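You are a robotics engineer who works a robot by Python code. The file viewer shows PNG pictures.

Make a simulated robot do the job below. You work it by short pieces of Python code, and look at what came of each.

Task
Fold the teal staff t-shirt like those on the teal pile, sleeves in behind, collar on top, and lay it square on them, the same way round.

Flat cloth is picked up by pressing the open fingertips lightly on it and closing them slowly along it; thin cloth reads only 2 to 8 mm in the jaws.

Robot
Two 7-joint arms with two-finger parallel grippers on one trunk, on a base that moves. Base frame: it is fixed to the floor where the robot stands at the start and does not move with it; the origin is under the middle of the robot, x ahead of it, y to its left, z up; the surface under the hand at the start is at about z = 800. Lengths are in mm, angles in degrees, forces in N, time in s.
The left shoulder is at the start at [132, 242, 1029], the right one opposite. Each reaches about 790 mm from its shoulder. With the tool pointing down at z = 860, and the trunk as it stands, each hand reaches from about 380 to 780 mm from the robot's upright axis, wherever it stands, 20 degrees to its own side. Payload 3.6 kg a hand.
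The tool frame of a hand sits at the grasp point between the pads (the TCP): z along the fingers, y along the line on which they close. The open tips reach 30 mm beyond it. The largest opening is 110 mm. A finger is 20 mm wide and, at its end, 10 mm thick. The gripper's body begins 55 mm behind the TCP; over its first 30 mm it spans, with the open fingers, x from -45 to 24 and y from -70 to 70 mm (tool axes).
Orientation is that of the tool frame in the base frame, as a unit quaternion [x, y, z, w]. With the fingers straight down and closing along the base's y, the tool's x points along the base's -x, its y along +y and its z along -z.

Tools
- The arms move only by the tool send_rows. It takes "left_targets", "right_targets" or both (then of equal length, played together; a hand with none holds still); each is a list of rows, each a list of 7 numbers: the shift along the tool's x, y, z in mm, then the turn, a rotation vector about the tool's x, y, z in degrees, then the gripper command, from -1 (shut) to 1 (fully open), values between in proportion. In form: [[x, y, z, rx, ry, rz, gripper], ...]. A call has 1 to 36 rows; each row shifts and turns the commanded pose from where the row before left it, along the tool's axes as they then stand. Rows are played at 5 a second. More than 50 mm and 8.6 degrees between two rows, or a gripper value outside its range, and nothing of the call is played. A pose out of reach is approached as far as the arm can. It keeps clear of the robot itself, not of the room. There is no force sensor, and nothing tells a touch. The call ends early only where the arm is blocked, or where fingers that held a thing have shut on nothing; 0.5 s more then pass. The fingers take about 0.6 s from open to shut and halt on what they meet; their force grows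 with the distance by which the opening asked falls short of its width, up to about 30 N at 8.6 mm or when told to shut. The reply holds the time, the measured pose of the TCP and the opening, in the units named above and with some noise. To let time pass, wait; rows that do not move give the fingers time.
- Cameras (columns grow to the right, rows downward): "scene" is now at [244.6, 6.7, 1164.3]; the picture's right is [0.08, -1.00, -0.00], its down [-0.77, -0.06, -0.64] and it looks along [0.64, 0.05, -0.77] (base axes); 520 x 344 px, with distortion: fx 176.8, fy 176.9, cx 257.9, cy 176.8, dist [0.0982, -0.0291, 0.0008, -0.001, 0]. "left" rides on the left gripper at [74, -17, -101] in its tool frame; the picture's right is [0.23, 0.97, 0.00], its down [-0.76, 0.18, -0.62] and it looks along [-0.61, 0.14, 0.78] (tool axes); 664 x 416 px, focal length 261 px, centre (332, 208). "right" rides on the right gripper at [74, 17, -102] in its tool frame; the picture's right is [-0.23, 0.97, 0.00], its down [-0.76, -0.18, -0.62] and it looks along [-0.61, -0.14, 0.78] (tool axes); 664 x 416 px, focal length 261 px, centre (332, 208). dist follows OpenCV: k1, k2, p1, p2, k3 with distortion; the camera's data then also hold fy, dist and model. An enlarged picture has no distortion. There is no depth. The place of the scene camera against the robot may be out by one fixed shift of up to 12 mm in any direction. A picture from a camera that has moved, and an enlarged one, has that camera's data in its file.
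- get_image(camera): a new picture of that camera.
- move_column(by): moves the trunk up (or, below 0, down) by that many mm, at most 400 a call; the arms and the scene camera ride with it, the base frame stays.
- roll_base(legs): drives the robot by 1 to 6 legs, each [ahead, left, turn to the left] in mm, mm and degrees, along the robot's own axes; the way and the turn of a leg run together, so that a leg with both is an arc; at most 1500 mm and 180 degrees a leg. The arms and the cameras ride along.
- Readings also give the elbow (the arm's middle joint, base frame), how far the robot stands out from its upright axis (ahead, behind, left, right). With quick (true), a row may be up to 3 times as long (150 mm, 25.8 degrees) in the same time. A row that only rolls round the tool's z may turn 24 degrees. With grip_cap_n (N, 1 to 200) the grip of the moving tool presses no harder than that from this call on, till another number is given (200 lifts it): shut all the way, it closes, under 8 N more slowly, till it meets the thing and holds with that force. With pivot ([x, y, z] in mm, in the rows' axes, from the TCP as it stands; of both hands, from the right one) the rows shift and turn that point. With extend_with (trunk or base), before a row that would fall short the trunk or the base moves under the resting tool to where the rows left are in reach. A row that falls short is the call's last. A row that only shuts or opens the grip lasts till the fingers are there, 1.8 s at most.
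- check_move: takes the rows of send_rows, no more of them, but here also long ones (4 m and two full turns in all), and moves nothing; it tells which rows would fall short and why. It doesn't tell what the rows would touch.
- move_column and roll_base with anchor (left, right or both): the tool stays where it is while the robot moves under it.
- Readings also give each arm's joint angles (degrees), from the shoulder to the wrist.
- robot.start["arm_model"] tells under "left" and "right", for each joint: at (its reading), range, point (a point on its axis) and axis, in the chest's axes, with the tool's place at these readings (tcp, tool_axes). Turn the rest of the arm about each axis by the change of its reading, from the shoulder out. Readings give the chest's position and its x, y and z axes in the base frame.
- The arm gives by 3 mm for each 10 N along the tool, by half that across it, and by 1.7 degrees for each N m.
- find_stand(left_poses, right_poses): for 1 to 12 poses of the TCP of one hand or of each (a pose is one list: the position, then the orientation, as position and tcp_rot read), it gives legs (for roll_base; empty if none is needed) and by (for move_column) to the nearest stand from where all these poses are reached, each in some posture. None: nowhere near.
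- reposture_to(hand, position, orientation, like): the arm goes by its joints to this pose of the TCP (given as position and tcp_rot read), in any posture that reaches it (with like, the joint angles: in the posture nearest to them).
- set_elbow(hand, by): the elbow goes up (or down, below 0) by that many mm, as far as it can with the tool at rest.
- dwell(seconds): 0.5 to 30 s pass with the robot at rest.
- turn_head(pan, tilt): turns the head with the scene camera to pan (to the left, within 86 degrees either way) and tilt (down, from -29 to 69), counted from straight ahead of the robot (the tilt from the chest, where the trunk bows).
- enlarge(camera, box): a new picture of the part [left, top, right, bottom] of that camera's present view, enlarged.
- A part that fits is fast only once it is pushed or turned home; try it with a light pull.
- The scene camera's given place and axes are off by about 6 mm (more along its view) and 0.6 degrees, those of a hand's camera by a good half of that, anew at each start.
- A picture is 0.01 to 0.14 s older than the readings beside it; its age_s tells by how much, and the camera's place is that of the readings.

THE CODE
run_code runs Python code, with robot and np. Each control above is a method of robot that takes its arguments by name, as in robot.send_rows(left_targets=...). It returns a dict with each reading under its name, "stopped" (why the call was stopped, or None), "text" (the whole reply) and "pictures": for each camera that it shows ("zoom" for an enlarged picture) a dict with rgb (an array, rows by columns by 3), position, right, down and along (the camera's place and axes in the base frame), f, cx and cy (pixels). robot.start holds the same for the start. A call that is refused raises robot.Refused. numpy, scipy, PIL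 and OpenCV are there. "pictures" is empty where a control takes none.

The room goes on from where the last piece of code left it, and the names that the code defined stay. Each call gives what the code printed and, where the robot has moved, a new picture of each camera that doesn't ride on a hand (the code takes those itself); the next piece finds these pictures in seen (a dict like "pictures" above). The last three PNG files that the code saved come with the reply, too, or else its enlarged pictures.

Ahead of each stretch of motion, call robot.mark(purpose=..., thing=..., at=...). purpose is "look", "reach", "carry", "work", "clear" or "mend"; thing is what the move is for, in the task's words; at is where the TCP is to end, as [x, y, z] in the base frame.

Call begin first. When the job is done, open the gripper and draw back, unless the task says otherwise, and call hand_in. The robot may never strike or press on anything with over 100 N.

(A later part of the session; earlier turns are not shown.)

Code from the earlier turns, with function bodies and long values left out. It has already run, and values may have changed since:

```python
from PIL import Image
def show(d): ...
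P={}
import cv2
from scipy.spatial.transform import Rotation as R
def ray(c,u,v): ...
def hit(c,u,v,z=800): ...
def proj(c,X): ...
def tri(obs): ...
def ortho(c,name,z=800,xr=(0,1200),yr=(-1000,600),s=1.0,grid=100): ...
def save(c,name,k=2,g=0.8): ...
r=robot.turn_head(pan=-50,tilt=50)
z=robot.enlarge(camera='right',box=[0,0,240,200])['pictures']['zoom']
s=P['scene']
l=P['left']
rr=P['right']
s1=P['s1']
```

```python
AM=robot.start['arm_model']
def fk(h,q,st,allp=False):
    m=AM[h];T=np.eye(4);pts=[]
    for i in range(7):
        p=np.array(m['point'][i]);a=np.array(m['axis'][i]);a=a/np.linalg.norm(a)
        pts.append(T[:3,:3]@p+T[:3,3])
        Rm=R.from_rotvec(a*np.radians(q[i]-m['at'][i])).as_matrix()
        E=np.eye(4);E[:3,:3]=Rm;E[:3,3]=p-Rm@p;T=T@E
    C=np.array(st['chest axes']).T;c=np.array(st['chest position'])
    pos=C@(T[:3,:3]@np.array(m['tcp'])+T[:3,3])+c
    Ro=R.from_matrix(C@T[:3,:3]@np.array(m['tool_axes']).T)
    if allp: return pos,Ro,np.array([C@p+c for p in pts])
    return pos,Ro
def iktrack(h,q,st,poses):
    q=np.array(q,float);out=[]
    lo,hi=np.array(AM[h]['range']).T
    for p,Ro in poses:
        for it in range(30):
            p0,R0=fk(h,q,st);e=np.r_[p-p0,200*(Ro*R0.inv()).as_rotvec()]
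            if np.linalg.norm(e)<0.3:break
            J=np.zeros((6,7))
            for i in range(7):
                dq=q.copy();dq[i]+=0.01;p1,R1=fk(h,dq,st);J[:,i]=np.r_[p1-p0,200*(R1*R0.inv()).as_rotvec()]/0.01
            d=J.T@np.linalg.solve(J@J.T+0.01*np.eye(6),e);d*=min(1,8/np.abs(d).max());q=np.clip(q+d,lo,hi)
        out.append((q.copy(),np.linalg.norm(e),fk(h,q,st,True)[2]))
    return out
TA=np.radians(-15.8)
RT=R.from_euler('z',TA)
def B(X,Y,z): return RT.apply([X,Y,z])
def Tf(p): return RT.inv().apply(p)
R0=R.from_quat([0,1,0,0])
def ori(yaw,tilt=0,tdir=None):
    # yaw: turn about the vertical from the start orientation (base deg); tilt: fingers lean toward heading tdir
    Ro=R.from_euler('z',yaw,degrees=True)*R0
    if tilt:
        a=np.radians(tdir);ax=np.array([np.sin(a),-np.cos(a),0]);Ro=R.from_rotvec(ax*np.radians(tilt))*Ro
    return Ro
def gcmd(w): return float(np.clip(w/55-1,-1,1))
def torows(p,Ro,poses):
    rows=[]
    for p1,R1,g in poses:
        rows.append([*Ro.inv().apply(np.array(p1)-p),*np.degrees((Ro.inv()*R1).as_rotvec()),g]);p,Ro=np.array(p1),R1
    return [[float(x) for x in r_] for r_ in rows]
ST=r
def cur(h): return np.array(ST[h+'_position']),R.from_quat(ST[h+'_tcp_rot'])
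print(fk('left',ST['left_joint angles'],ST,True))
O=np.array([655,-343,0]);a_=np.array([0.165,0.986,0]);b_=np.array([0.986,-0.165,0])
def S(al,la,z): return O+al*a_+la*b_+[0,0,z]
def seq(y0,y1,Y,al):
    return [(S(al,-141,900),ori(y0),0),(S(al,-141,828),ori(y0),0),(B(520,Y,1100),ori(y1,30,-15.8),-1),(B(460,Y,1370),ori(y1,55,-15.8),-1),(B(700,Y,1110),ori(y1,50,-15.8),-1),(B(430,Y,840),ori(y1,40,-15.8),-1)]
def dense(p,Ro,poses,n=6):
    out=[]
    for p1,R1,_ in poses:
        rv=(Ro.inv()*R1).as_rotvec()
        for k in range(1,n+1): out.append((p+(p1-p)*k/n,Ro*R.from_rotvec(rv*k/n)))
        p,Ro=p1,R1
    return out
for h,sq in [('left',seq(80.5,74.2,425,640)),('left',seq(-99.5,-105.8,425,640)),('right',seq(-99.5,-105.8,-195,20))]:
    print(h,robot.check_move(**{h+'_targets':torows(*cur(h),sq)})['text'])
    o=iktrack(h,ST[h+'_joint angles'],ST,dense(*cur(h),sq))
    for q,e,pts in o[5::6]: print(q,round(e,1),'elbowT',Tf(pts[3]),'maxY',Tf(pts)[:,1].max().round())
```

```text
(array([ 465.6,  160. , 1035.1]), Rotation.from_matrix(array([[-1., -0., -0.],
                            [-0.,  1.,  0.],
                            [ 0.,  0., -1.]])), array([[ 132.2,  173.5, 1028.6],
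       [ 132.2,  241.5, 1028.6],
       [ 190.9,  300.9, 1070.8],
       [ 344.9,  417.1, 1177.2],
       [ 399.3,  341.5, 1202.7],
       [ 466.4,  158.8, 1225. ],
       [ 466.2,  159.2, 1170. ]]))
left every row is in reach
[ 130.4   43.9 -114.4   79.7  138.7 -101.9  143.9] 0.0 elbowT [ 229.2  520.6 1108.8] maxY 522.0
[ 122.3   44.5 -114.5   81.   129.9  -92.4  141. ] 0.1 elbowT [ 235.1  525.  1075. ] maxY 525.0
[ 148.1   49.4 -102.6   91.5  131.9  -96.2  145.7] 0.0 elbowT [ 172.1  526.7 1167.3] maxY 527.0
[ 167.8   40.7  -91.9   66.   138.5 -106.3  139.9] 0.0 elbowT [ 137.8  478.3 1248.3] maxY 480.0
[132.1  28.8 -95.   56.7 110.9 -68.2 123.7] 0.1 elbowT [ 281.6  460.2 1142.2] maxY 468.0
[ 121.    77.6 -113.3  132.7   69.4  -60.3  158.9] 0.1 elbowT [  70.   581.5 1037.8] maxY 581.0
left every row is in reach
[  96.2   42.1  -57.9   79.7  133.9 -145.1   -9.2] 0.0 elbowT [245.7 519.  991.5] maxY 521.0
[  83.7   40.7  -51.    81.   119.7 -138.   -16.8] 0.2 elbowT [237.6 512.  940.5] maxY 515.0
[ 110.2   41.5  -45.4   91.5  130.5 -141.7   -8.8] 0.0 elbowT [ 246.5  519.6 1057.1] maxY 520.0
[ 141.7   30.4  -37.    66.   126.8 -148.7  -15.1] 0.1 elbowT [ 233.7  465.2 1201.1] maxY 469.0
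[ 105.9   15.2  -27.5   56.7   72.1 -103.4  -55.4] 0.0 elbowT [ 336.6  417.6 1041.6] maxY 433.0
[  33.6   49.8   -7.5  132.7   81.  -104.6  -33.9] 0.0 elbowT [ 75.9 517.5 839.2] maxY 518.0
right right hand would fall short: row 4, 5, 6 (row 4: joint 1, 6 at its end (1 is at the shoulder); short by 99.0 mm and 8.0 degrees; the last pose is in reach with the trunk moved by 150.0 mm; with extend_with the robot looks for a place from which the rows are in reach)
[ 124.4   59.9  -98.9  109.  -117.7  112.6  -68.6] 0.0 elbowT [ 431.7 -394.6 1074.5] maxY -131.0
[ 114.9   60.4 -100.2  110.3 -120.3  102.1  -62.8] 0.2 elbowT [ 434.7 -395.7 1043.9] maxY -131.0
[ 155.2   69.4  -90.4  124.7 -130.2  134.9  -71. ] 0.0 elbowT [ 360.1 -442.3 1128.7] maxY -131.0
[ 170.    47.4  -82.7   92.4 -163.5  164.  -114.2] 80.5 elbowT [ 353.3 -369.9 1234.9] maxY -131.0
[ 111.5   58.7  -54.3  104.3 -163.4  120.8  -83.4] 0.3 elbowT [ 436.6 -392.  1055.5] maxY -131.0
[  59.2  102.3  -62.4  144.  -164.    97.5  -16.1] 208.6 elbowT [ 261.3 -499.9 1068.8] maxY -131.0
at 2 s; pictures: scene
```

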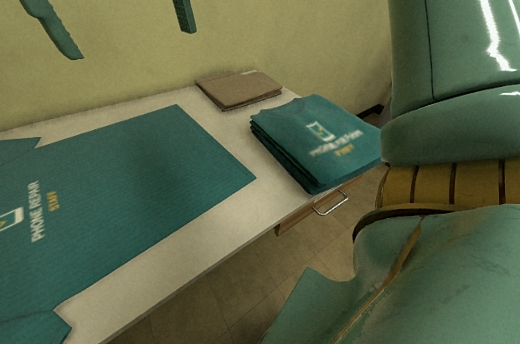

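```python
def fake(X,Y,hd,cx=114,cz=1034.6,bow=18.4):
    Rz=R.from_euler('z',hd,degrees=True)
    return {'chest position':B(X,Y,0)+Rz.apply([cx,0,cz]),'chest axes':(Rz*R.from_euler('y',bow,degrees=True)).as_matrix().T}
def sim(h,X0,Y0,hd,yaw,Y,al):
    st=fake(X0,Y0,hd);q=ST[h+'_joint angles'];p,Ro=fk(h,q,st)
    y1=yaw-6.3
    sq=[(S(al,-141,900),ori(yaw),0),(S(al,-141,828),ori(yaw),0),(B(500,Y,1100),ori(y1,15,-15.8),-1)]
    o=iktrack(h,q,st,dense(p,Ro,sq,5))[4::5]
    st=fake(X0,Y0,hd,30,1300,0);q=o[-1][0];p,Ro=fk(h,q,st)
    sq=[(B(430,Y,1370),ori(y1,30,-15.8),-1),(B(667,Y,1110),ori(y1,40,-15.8),-1),(B(395,Y,840),ori(y1,40,-15.8),-1)]
    o+=iktrack(h,q,st,dense(p,Ro,sq,5))[4::5]
    lo,hi=np.array(AM[h]['range']).T
    return ' | '.join(f"e{e:.0f} m{np.minimum(q-lo,hi-q).min():.0f}(j{np.minimum(q-lo,hi-q).argmin()+1}) Y{Tf(pts[3])[1]:.0f}" for q,e,pts in o)
for X0,Y0,hd in [(2,3,0),(2,-40,-8),(2,-40,-15.8),(20,-80,-15.8),(20,-80,-8)]:
    print(X0,Y0,hd)
    print(' L+',sim('left',X0,Y0,hd,80.5,425,640))
    print(' L-',sim('left',X0,Y0,hd,-99.5,425,640))
    print(' R ',sim('right',X0,Y0,hd,-99.5,-195,20))
```

```text
2 3 0
 L+ e0 m25(j5) Y524 | e0 m30(j7) Y529 | e0 m14(j5) Y508 | e0 m30(j7) Y513 | e0 m33(j4) Y399 | e0 m0(j7) Y521
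 L- e0 m19(j6) Y523 | e0 m26(j6) Y516 | e0 m11(j5) Y517 | e0 m24(j6) Y512 | e0 m33(j4) Y374 | e0 m53(j4) Y447
 R  e0 m34(j4) Y-394 | e0 m33(j4) Y-395 | e0 m12(j1) Y-432 | e0 m17(j4) Y-454 | e0 m18(j5) Y-411 | e148 m0(j3) Y-224
2 -40 -8
 L+ e0 m28(j5) Y498 | e0 m31(j3) Y501 | e0 m14(j5) Y485 | e0 m30(j7) Y493 | e0 m42(j3) Y406 | e0 m0(j7) Y493
 L- e0 m26(j6) Y498 | e0 m38(j6) Y497 | e0 m7(j5) Y490 | e0 m29(j6) Y493 | e0 m46(j4) Y383 | e0 m52(j4) Y461
 R  e0 m45(j4) Y-401 | e0 m44(j5) Y-402 | e0 m21(j1) Y-451 | e0 m24(j4) Y-467 | e0 m18(j5) Y-415 | e123 m0(j3) Y-243
2 -40 -15.8
 L+ e0 m26(j7) Y498 | e0 m26(j3) Y500 | e0 m7(j1) Y488 | e0 m22(j7) Y501 | e0 m32(j3) Y433 | e0 m0(j7) Y493
 L- e0 m29(j5) Y499 | e0 m41(j5) Y501 | e0 m0(j5) Y489 | e0 m26(j5) Y501 | e0 m60(j4) Y432 | e0 m48(j4) Y495
 R  e0 m48(j5) Y-390 | e0 m44(j5) Y-392 | e0 m25(j1) Y-448 | e0 m30(j4) Y-462 | e0 m21(j5) Y-398 | e107 m0(j3) Y-273
20 -80 -15.8
 L+ e0 m28(j1) Y465 | e0 m26(j3) Y466 | e0 m6(j1) Y456 | e0 m22(j1) Y467 | e0 m30(j3) Y407 | e0 m0(j7) Y459
 L- e0 m30(j5) Y465 | e0 m41(j5) Y467 | e1 m0(j5) Y457 | e0 m26(j5) Y467 | e0 m60(j4) Y411 | e0 m52(j4) Y462
 R  e0 m44(j2) Y-405 | e0 m44(j2) Y-406 | e0 m26(j1) Y-461 | e0 m30(j4) Y-473 | e0 m18(j5) Y-419 | e101 m0(j3) Y-263
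20 -80 -8
 L+ e0 m28(j5) Y467 | e0 m31(j3) Y470 | e0 m13(j1) Y457 | e0 m29(j5) Y461 | e0 m41(j3) Y383 | e0 m1(j7) Y459
 L- e0 m27(j6) Y467 | e0 m41(j6) Y467 | e0 m5(j5) Y461 | e0 m29(j5) Y462 | e0 m46(j4) Y365 | e0 m56(j4) Y437
 R  e0 m44(j4) Y-415 | e0 m43(j4) Y-416 | e0 m22(j1) Y-463 | e0 m24(j4) Y-476 | e0 m15(j5) Y-434 | e117 m0(j3) Y-230
at 2 s; pictures: none, as the robot has not moved
```

```python
from scipy.spatial.transform import Slerp
CMD={};G={'left':1.0,'right':1.0}
def sync(r_):
    global ST
    ST=r_
    for h in('left','right'): CMD[h]=cur(h)
def rep(r_=None):
    r_=r_ or ST
    print('t',r_['time_s'],'stopped',r_['stopped'])
    for h in('left','right'):
        p=np.array(r_[h+'_position'])
        print(h,'T',Tf(p),'err',p-CMD[h][0],'ang',round(np.degrees((R.from_quat(r_[h+'_tcp_rot'])*CMD[h][1].inv()).magnitude()),1),'w',r_[h+'_gripper_width'],'elbT',Tf(r_[h+'_elbow']),'q',np.array(r_[h+'_joint angles']))
    print('base',r_['robot x, y, heading'],'chest',r_['chest position'],r_['chest axes'][0],r_['trunk travel left (down, up)'])
def line(h,p1,R1,g1,n,start=None,ease=True):
    p0,Ra,g0=start if start else (*CMD[h],G[h])
    rv=(Ra.inv()*R1).as_rotvec();out=[]
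    for k in range(1,n+1):
        t=k/n
        if ease: t=0.5*t+0.5*(3*t*t-2*t**3)
        out.append((p0+(np.array(p1)-p0)*t,Ra*R.from_rotvec(rv*t),g0+(g1-g0)*t))
    return out
def chk(**paths):
    return robot.check_move(**{h+'_targets':torows(*CMD[h],ps) for h,ps in paths.items()})['text']
def play(extra={},**paths):
    global ST
    r_=robot.send_rows(**{h+'_targets':torows(*CMD[h],ps) for h,ps in paths.items()},**extra)
    ST=r_
    for h,ps in paths.items(): CMD[h]=(np.array(ps[-1][0]),ps[-1][1]);G[h]=ps[-1][2]
    rep(r_)
    if r_['stopped']: print(r_['text'])
    return r_
def pic(c): return robot.get_image(camera=c)['pictures'][c]
gl,gr=S(638,-141,900),S(24,-141,900)
robot.mark(purpose='reach',thing='teal staff t-shirt, near fold line',at=[float(x) for x in S(638,-141,828)])
robot.turn_head(pan=8,tilt=52)
sync(robot.roll_base(legs=[[-14,-62,-8]]));rep()
L=line('left',gl,ori(-99.5),gcmd(70),16);Rr=line('right',gr,ori(-99.5),gcmd(70),16)
print(chk(left=L,right=Rr))
P['s2']=pic('scene');ortho(P['s2'],'a.png',z=799)
```

```text
t 4.8 stopped None
left T [ 440.5  158.7 1034.1] err [0. 0. 0.] ang 0.0 w 110.0 elbT [ 285.5  396.7 1176.9] q [ 144.    39.3  -96.6  108.9  162.  -119.7  110.7]
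right T [ 479.5 -178.6 1136.9] err [0. 0. 0.] ang 0.0 w 110.0 elbT [ 363.5 -425.2 1225.1] q [ 156.8   37.3  -98.3   95.5  -99.9  135.7 -168.9]
base [-13.8, -63.2, -8.0] chest [95.3, -76.2, 1034.8] [0.9394, -0.1336, -0.3156] [-148.0, 615.0]
every row is in reach
at 5 s; pictures: scene, a.png
```

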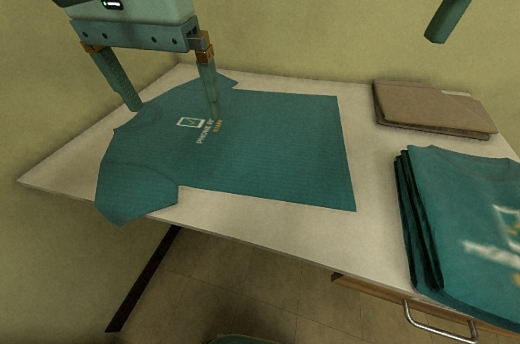

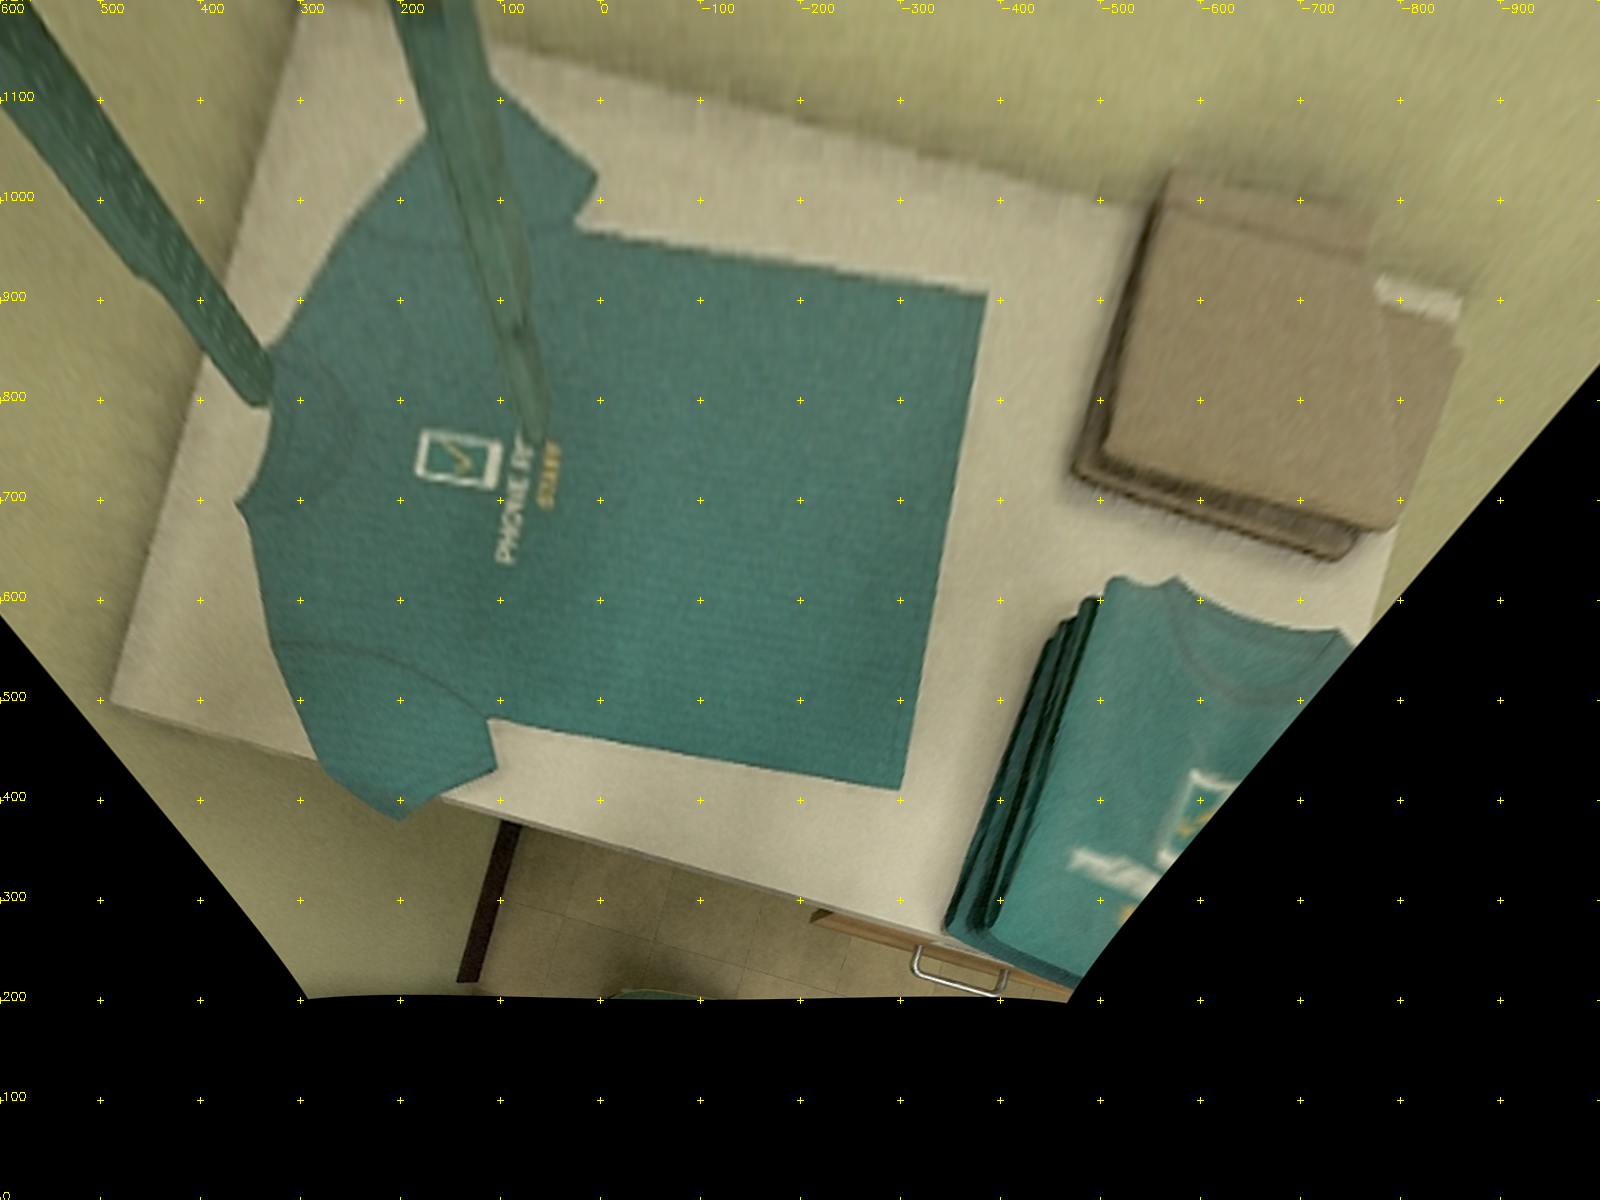

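```python
play(left=L[:11],right=Rr[:11])
if Tf(ST['left_elbow'])[1]<490: play(left=L[11:],right=Rr[11:])
P['l1']=pic('left');P['r1']=pic('right')
save(P['l1'],'a.png',1.5);save(P['r1'],'b.png',1.5)
```

```text
t 7.6 stopped None
left T [492.9 382.7 937.2] err [-0.8 -0.1  0.7] ang 0.3 w 81.0 elbT [ 234.4  475.7 1039. ] q [ 108.6   61.5  -72.5   94.9  144.2 -138.1   19.8]
right T [ 552.5 -153.   964.5] err [-0.8  0.1  0. ] ang 0.2 w 81.0 elbT [ 431.7 -414.  1123.3] q [ 129.4   37.1  -95.2  100.3 -110.9  116.   -88.7]
base [-13.8, -63.0, -8.0] chest [94.0, -76.0, 1035.4] [0.94, -0.1334, -0.3141] [-148.0, 615.0]
t 9.8 stopped None
left T [512.7 466.  900.8] err [-1.  -0.5  0.8] ang 0.3 w 70.0 elbT [ 235.7  474.1 1007.1] q [  96.2   60.4  -59.8   79.2  133.  -138.8  -22.8]
right T [ 580.3 -143.   900.8] err [-0.5  0.5  0.8] ang 0.2 w 70.0 elbT [ 449.1 -400.8 1082. ] q [ 120.    34.7  -94.9   96.1 -116.2  110.7  -63.2]
base [-13.7, -63.0, -8.0] chest [94.5, -75.9, 1035.3] [0.9398, -0.1334, -0.3146] [-148.0, 615.0]
at 10 s; pictures: scene, a.png, b.png
```

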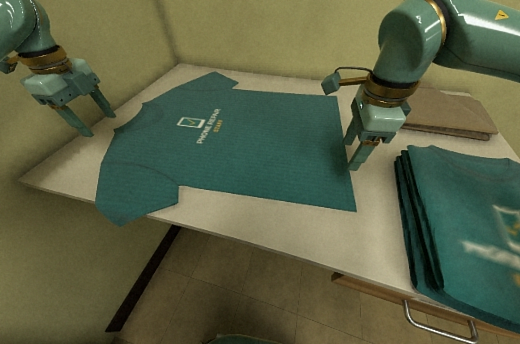

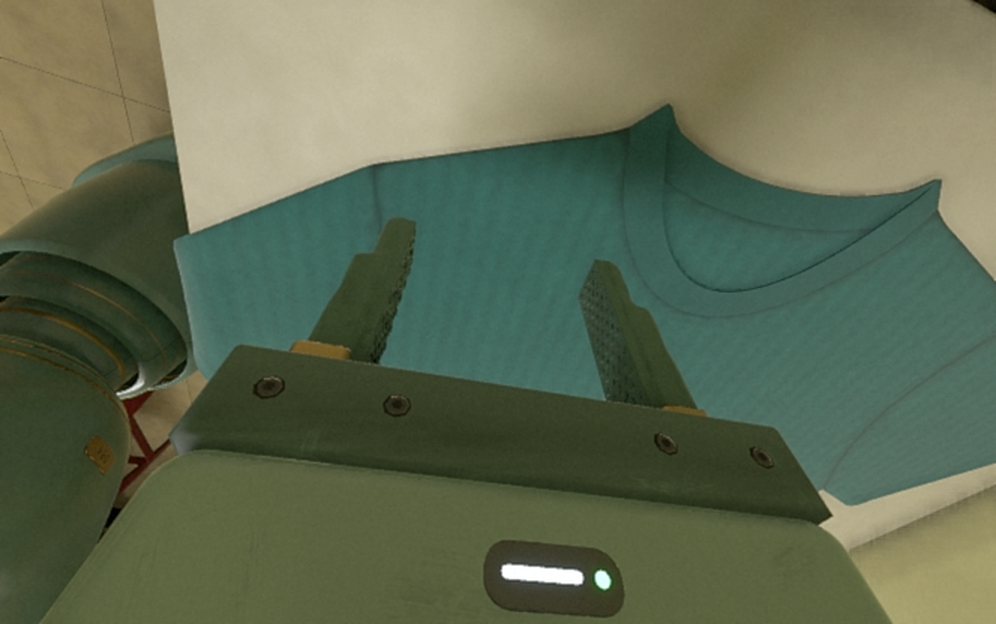

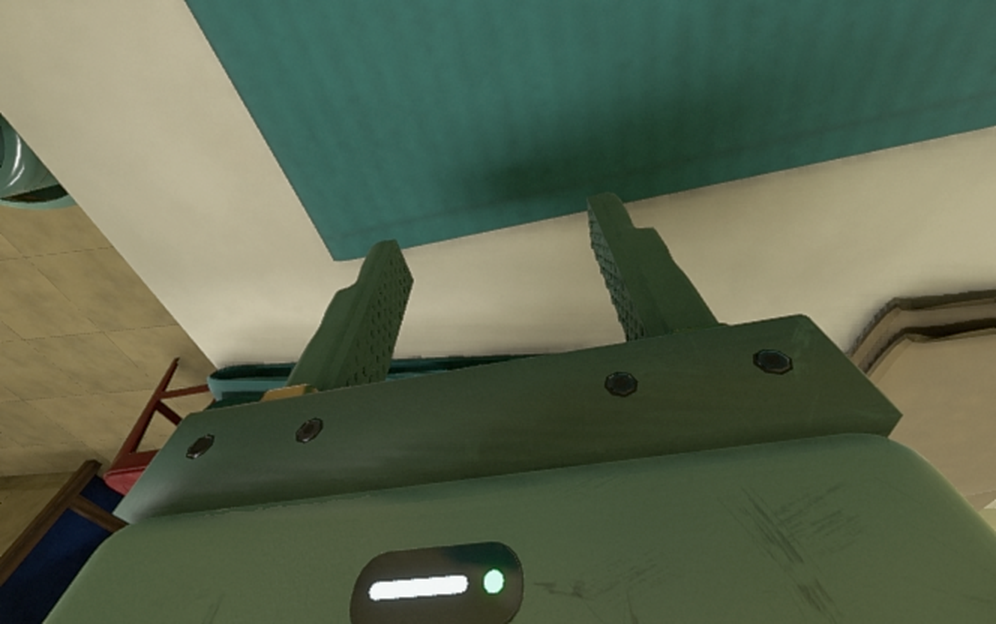

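```python
l1,r1=P['l1'],P['r1']
print('neck near',tri([(l1,669/1.5,104/1.5),(l,822/2,480/2)]))
print('neck far',tri([(l1,941/1.5,180/1.5),(rr,1224/2,402/2)]))
print('shoulder seam',tri([(l1,372/1.5,165/1.5),(l,853/2,343/2)]))
print('hem near',tri([(r1,333/1.5,261/1.5),(rr,476/2,91/2)]))
def SS(p): d=np.array(p)-O;return np.array([d@a_,d@b_])
for n,c,u,v in [('neckn',l1,669,104),('neckf',l1,941,180),('neckbase',l1,627,129),('seam',l1,372,165),('hem',r1,333,261),('hem2',r1,990,128),('side',r1,187,0)]:
    print(n,SS(hit(c,u/1.5,v/1.5,800)))
P['s3']=pic('scene')
ortho(l1,'a.png',z=800,xr=(450,900),yr=(100,500),s=2,grid=50)
ortho(r1,'b.png',z=800,xr=(350,800),yr=(-500,-100),s=2,grid=50)
print(CMD['left'][0],CMD['right'][0])
```

```text
neck near (array([688.3, 356. , 810.2]), [4.4, 4.4])
neck far (array([838. , 329.1, 809.9]), [0.6, 0.6])
shoulder seam (array([553.8, 320.3, 806.4]), [4.4, 4.4])
hem near (array([ 405.6, -304.1,  793.8]), [1.0, 1.0])
neckn [692.2 -73.8]
neckf [691.9  80.3]
neckbase [677.8 -88.1]
seam [ 632.5 -207. ]
hem [   1.2 -248.5]
hem2 [-4.1 95.8]
side [ 126.9 -246.3]
[621.2 309.3 900. ] [ 519.9 -296.1  900. ]
at 10 s; pictures: a.png, b.png
```

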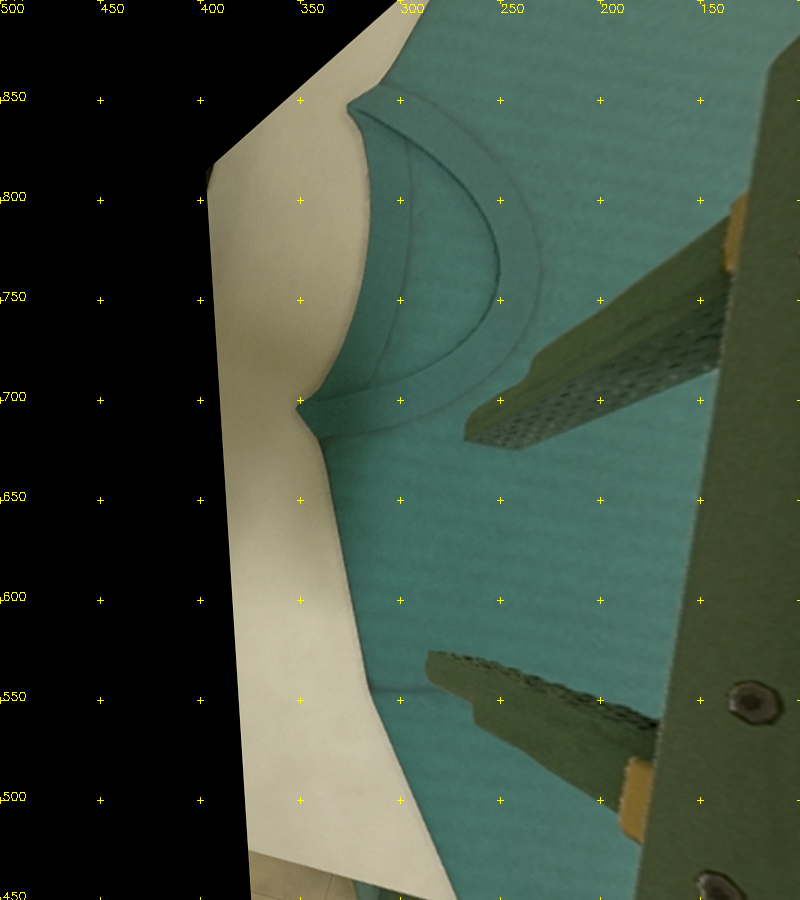

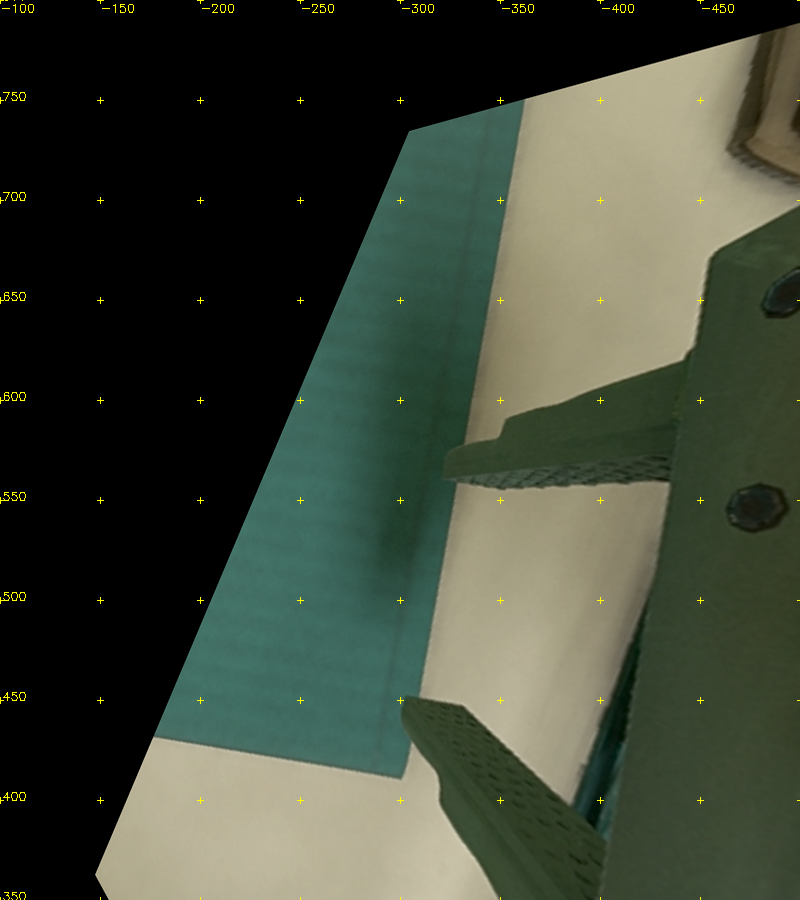

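```python
pl,pr=S(630,-140,0),S(22,-140,0)
Z=np.array([0,0,1.])
g70=gcmd(70)
play(left=line('left',pl+835*Z,ori(-99.5),g70,6),right=line('right',pr+835*Z,ori(-99.5),g70,6))
play(left=line('left',pl+829*Z,ori(-99.5),g70,2),right=line('right',pr+829*Z,ori(-99.5),g70,2))
P['l2']=pic('left');P['r2']=pic('right')
save(P['l2'],'a.png',1.5);save(P['r2'],'b.png',1.5)
```

```text
t 11.4 stopped None
left T [514.7 458.8 836.4] err [-0.7  0.   1.4] ang 0.2 w 70.0 elbT [230.9 472.7 976. ] q [  85.5   60.1  -56.3   81.2  121.8 -127.2  -29.8]
right T [ 581.3 -145.5  836.1] err [-0.9 -0.1  1.1] ang 0.3 w 70.0 elbT [ 452.2 -403.9 1046.8] q [ 112.6   35.4  -96.4   97.3 -119.6  103.7  -59.2]
base [-13.7, -63.0, -8.0] chest [94.5, -75.9, 1035.3] [0.9398, -0.1334, -0.3146] [-148.0, 615.0]
t 12.2 stopped None
left T [514.3 458.4 834. ] err [-1.2 -0.3  5. ] ang 0.3 w 70.0 elbT [228.6 473.1 973.9] q [  84.7   60.2  -55.9   81.5  120.7 -126.   -30.6]
right T [ 581.2 -145.3  835. ] err [-0.9  0.1  6. ] ang 0.2 w 70.0 elbT [ 451.9 -403.5 1046.2] q [ 112.3   35.2  -96.4   97.  -119.7  103.4  -59.2]
base [-13.7, -63.0, -8.0] chest [93.1, -76.2, 1036.0] [0.9404, -0.1335, -0.3129] [-148.0, 615.0]
at 12 s; pictures: scene, a.png, b.png
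```

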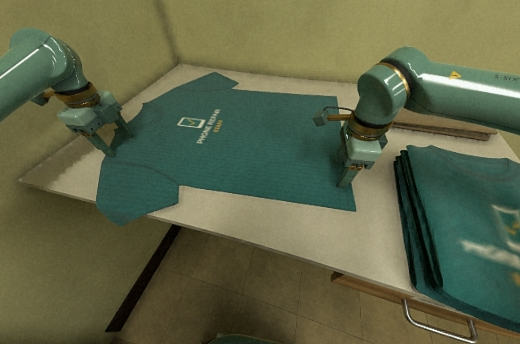

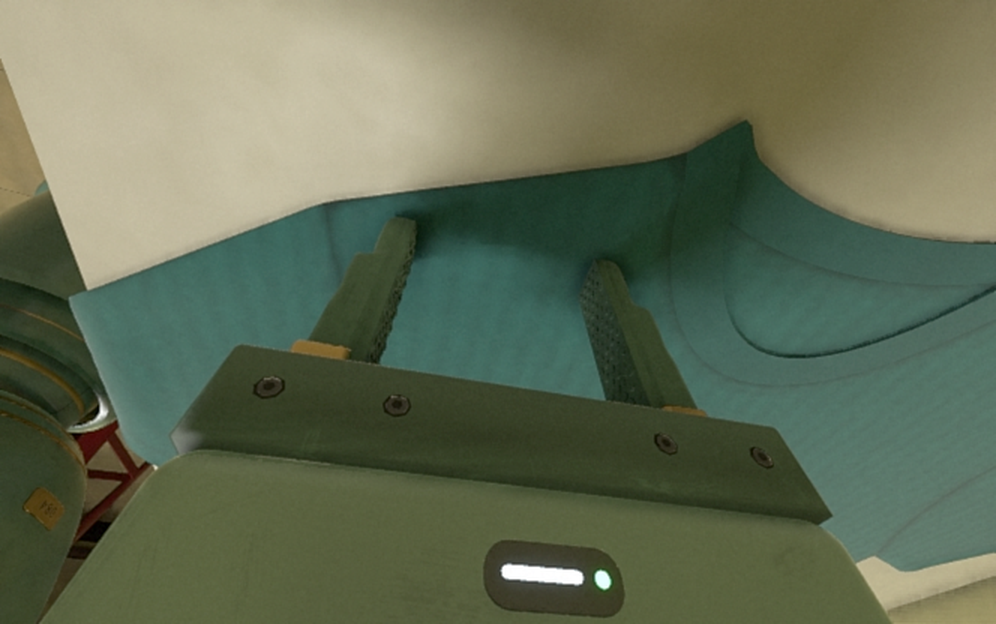

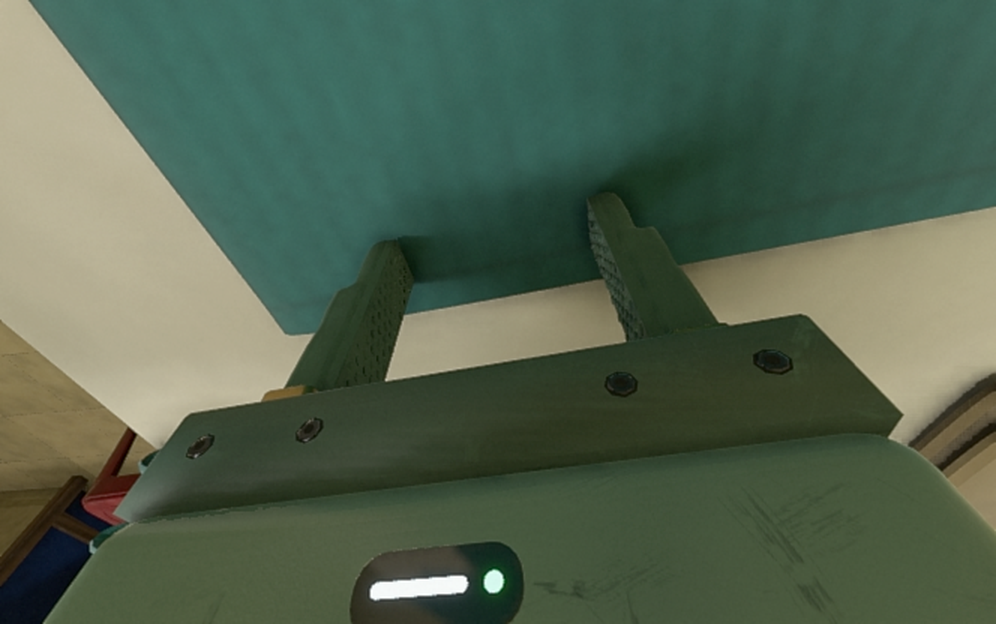

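```python
ws=[64,58,52,46,40,34,28,22,15,0,0]
play(left=[(pl+830.5*Z,ori(-99.5),gcmd(w)) for w in ws],right=[(pr+831.5*Z,ori(-99.5),gcmd(w)) for w in ws])
P['l3']=pic('left');P['r3']=pic('right')
save(P['l3'],'a.png',1.5);save(P['r3'],'b.png',1.5)
z=robot.enlarge(camera='scene',box=[280,130,400,220])['pictures']['zoom'];save(z,'c.png',1.5,0.7)
```

```text
t 20.7 stopped None
left T [514.4 458.2 834.2] err [-1.2 -0.5  3.7] ang 0.2 w 7.0 elbT [228.6 473.1 973.9] q [  84.8   60.2  -55.9   81.4  121.2 -126.2  -30.5]
right T [ 581.3 -144.8  835.4] err [-0.7  0.6  3.9] ang 0.3 w 6.8 elbT [ 451.9 -403.5 1046.2] q [ 112.4   35.2  -96.4   97.  -119.6  103.5  -59.1]
base [-13.7, -63.0, -8.0] chest [93.9, -76.5, 1035.6] [0.9401, -0.1334, -0.3138] [-148.0, 615.0]
at 21 s; pictures: scene, a.png, b.png, c.png
```

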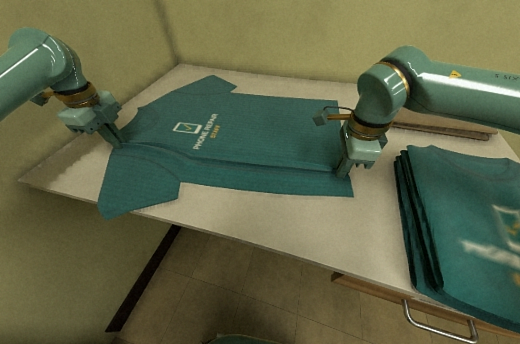

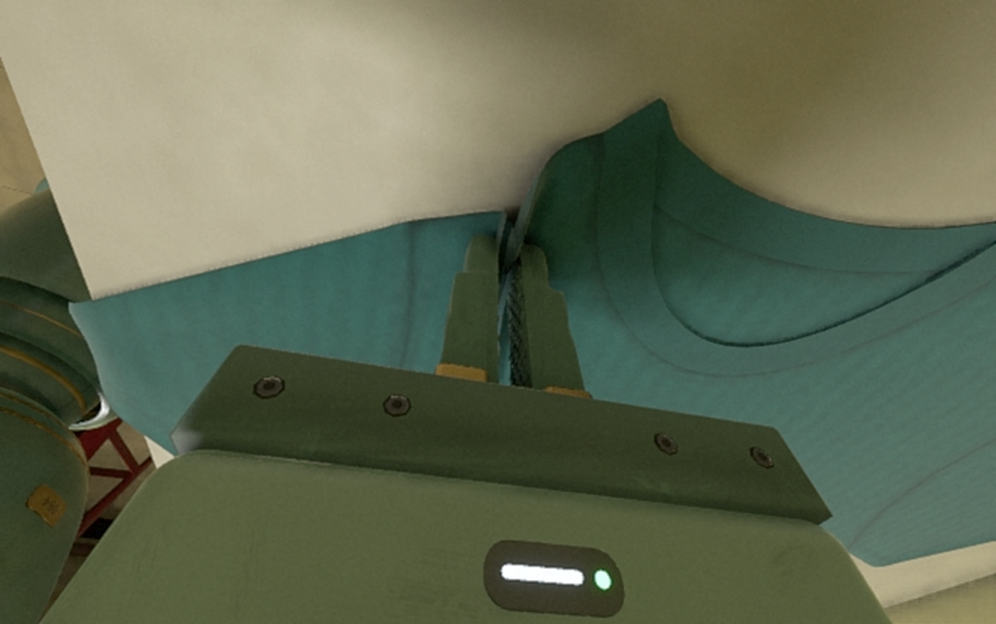

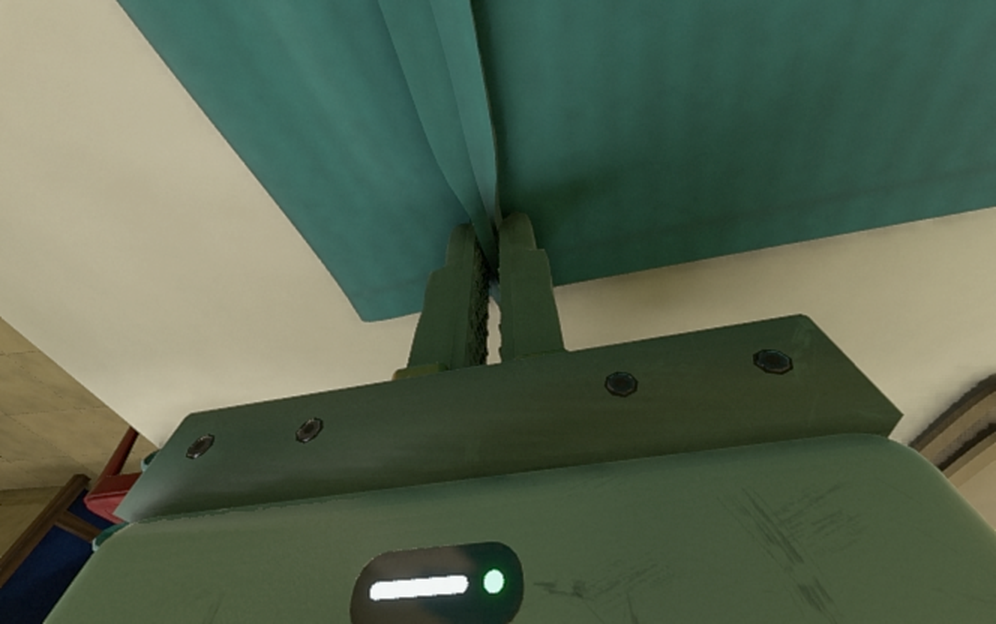

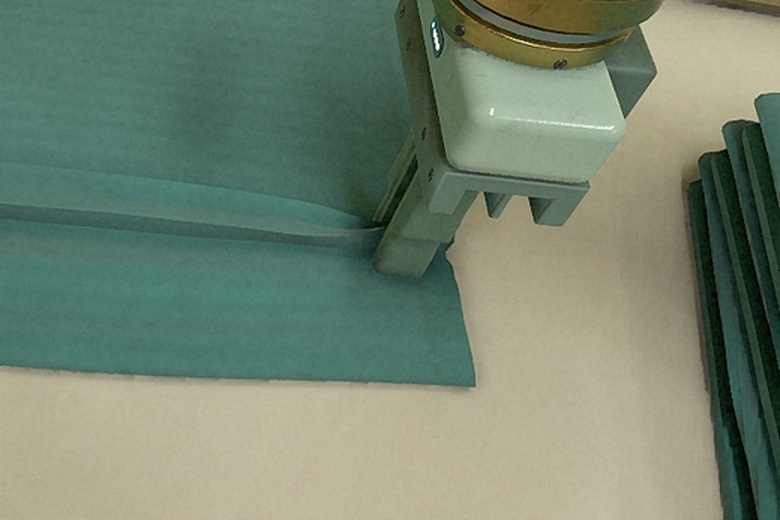

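```python
YL,YR=426,-185
yw=-105.8
def o1(t): return ori(yw,t,-15.8)
robot.mark(purpose='work',thing='teal staff t-shirt: lift by the fold line to fold both sides behind',at=[float(x) for x in B(440,YL,1385)])
def spline(h,wps,n,g=None,start=None):
    # smooth path through waypoints (p,R), uniform in chord length with soft ends
    from scipy.interpolate import PchipInterpolator
    p0,Ra,g0=start if start else (*CMD[h],G[h])
    ps=np.array([p0]+[w[0] for w in wps]);Rs=R.concatenate([Ra]+[w[1] for w in wps]);ts=np.array([0]+[w[2] for w in wps],float)
    f=PchipInterpolator(ts,ps);sl=Slerp(ts,Rs);out=[]
    for k in range(1,n+1):
        t=k/n;t=0.6*t+0.4*(3*t*t-2*t**3);t=min(t*ts[-1],ts[-1])
        out.append((f(t),sl(t),g0 if g is None else g0+(g-g0)*k/n))
    return out
L=spline('left',[(pl+870*Z,ori(-99.5),0.25),(B(500,YL,1010),o1(5),1)],12)
Rr=spline('right',[(pr+870*Z,ori(-99.5),0.25),(B(500,YR,1010),o1(5),1)],12)
print(chk(left=L,right=Rr))
play(left=L,right=Rr)
P['l4']=pic('left');P['r4']=pic('right')
save(P['l4'],'a.png',1.5);save(P['r4'],'b.png',1.5);save(pic('scene'),'c.png',2,0.7)
```

```text
every row is in reach
t 23.6 stopped None
left T [ 499.6  425.8 1010.9] err [-0.4 -0.1  0.9] ang 0.2 w 7.0 elbT [ 227.1  475.8 1075.8] q [ 122.1   61.9  -77.4   85.4  149.9 -143.5  -16.3]
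right T [ 499.4 -185.4 1010.5] err [-0.7 -0.2  0.5] ang 0.2 w 6.6 elbT [ 400.8 -457.  1137. ] q [ 135.2   45.7  -89.2  114.2 -111.9  122.7  -54.7]
base [-13.7, -63.0, -8.0] chest [95.0, -76.0, 1035.0] [0.9396, -0.1334, -0.3154] [-148.0, 615.0]
at 24 s; pictures: scene, a.png, b.png, c.png
```

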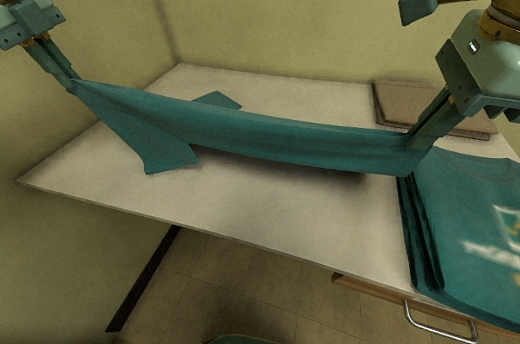

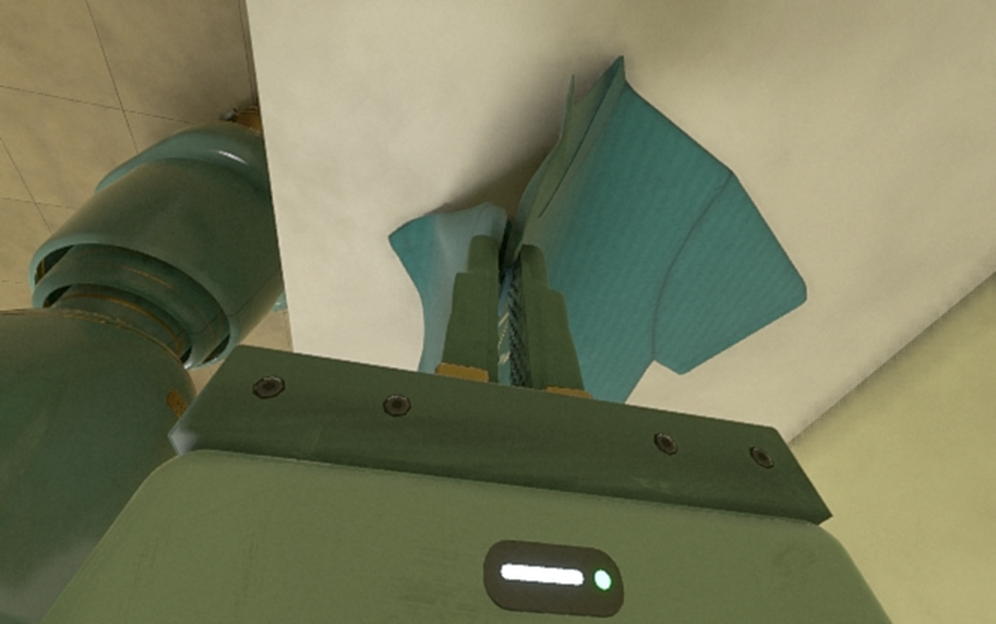

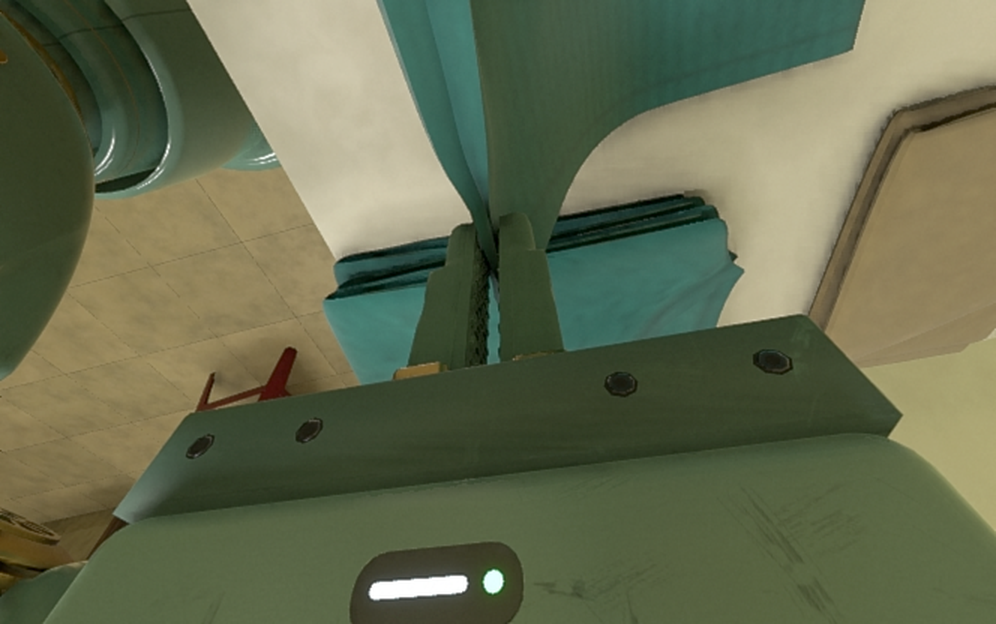

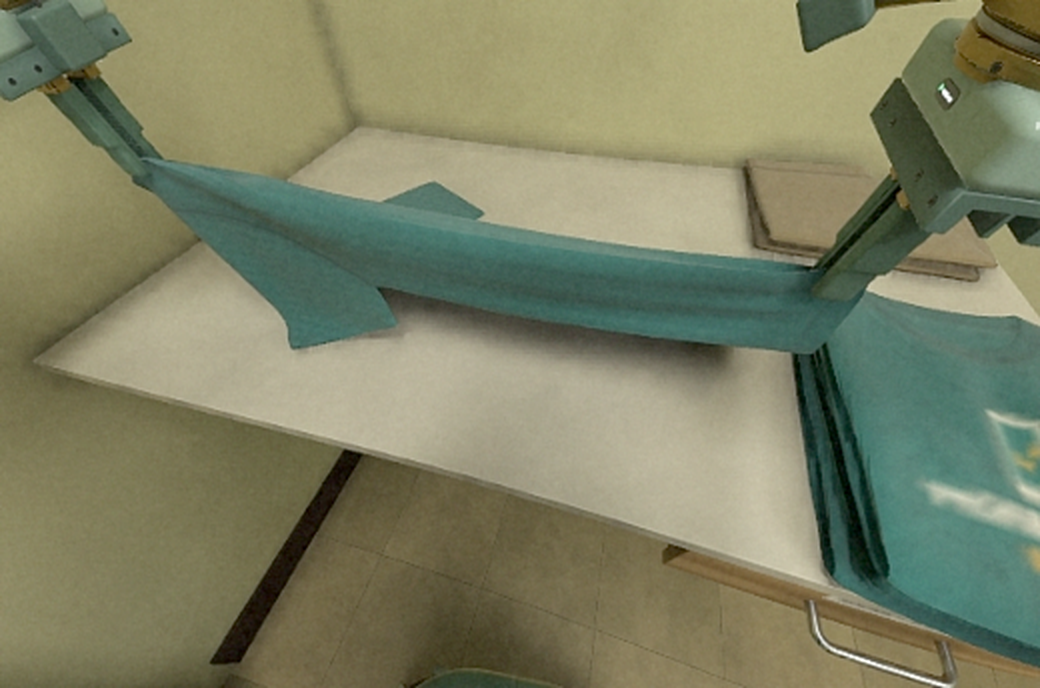

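```python
r=robot.move_column(by=250);print(r['text']);sync(r);rep()
P['l5']=pic('left');P['r5']=pic('right')
save(P['l5'],'a.png',1.5);save(P['r5'],'b.png',1.5);save(pic('scene'),'c.png',2,0.7)
```

```text
time_s: 28.1
left_position: [595.8, 273.4, 1260.0]
left_tcp_rot: [0.796, 0.603, 0.027, 0.037]
left_gripper_width: 6.8
left_joint angles: [107.1, 46.3, -78.2, 58.5, 137.7, -136.7, -33.8]
left_elbow: [318.0, 344.0, 1341.0]
right_position: [430.1, -313.8, 1259.4]
right_tcp_rot: [0.796, 0.603, 0.027, 0.032]
right_gripper_width: 6.6
right_joint angles: [123.2, 37.4, -100.0, 94.3, -109.2, 115.1, -64.8]
right_elbow: [203.1, -504.0, 1407.1]
trunk travel left (down, up): [-398.0, 365.0]
robot x, y, heading: [-13.7, -63.0, -8.0]
stands out: [620.0, 290.0, 520.0, 480.0]
chest position: [9.7, -64.1, 1284.1]
chest axes: [[0.9873, -0.1402, -0.075], [0.1405, 0.9901, -0.0002], [0.0743, -0.0104, 0.9972]]
head pan, tilt: [8.0, 51.9]
t 28.1 stopped None
left T [ 498.8  425.3 1260. ] err [0. 0. 0.] ang 0.0 w 6.8 elbT [ 212.3  417.6 1341. ] q [ 107.1   46.3  -78.2   58.5  137.7 -136.7  -33.8]
right T [ 499.3 -184.8 1259.4] err [0. 0. 0.] ang 0.0 w 6.6 elbT [ 332.7 -429.7 1407.1] q [ 123.2   37.4 -100.    94.3 -109.2  115.1  -64.8]
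base [-13.7, -63.0, -8.0] chest [9.7, -64.1, 1284.1] [0.9873, -0.1402, -0.075] [-398.0, 365.0]
at 29 s; pictures: scene, a.png, b.png, c.png
```

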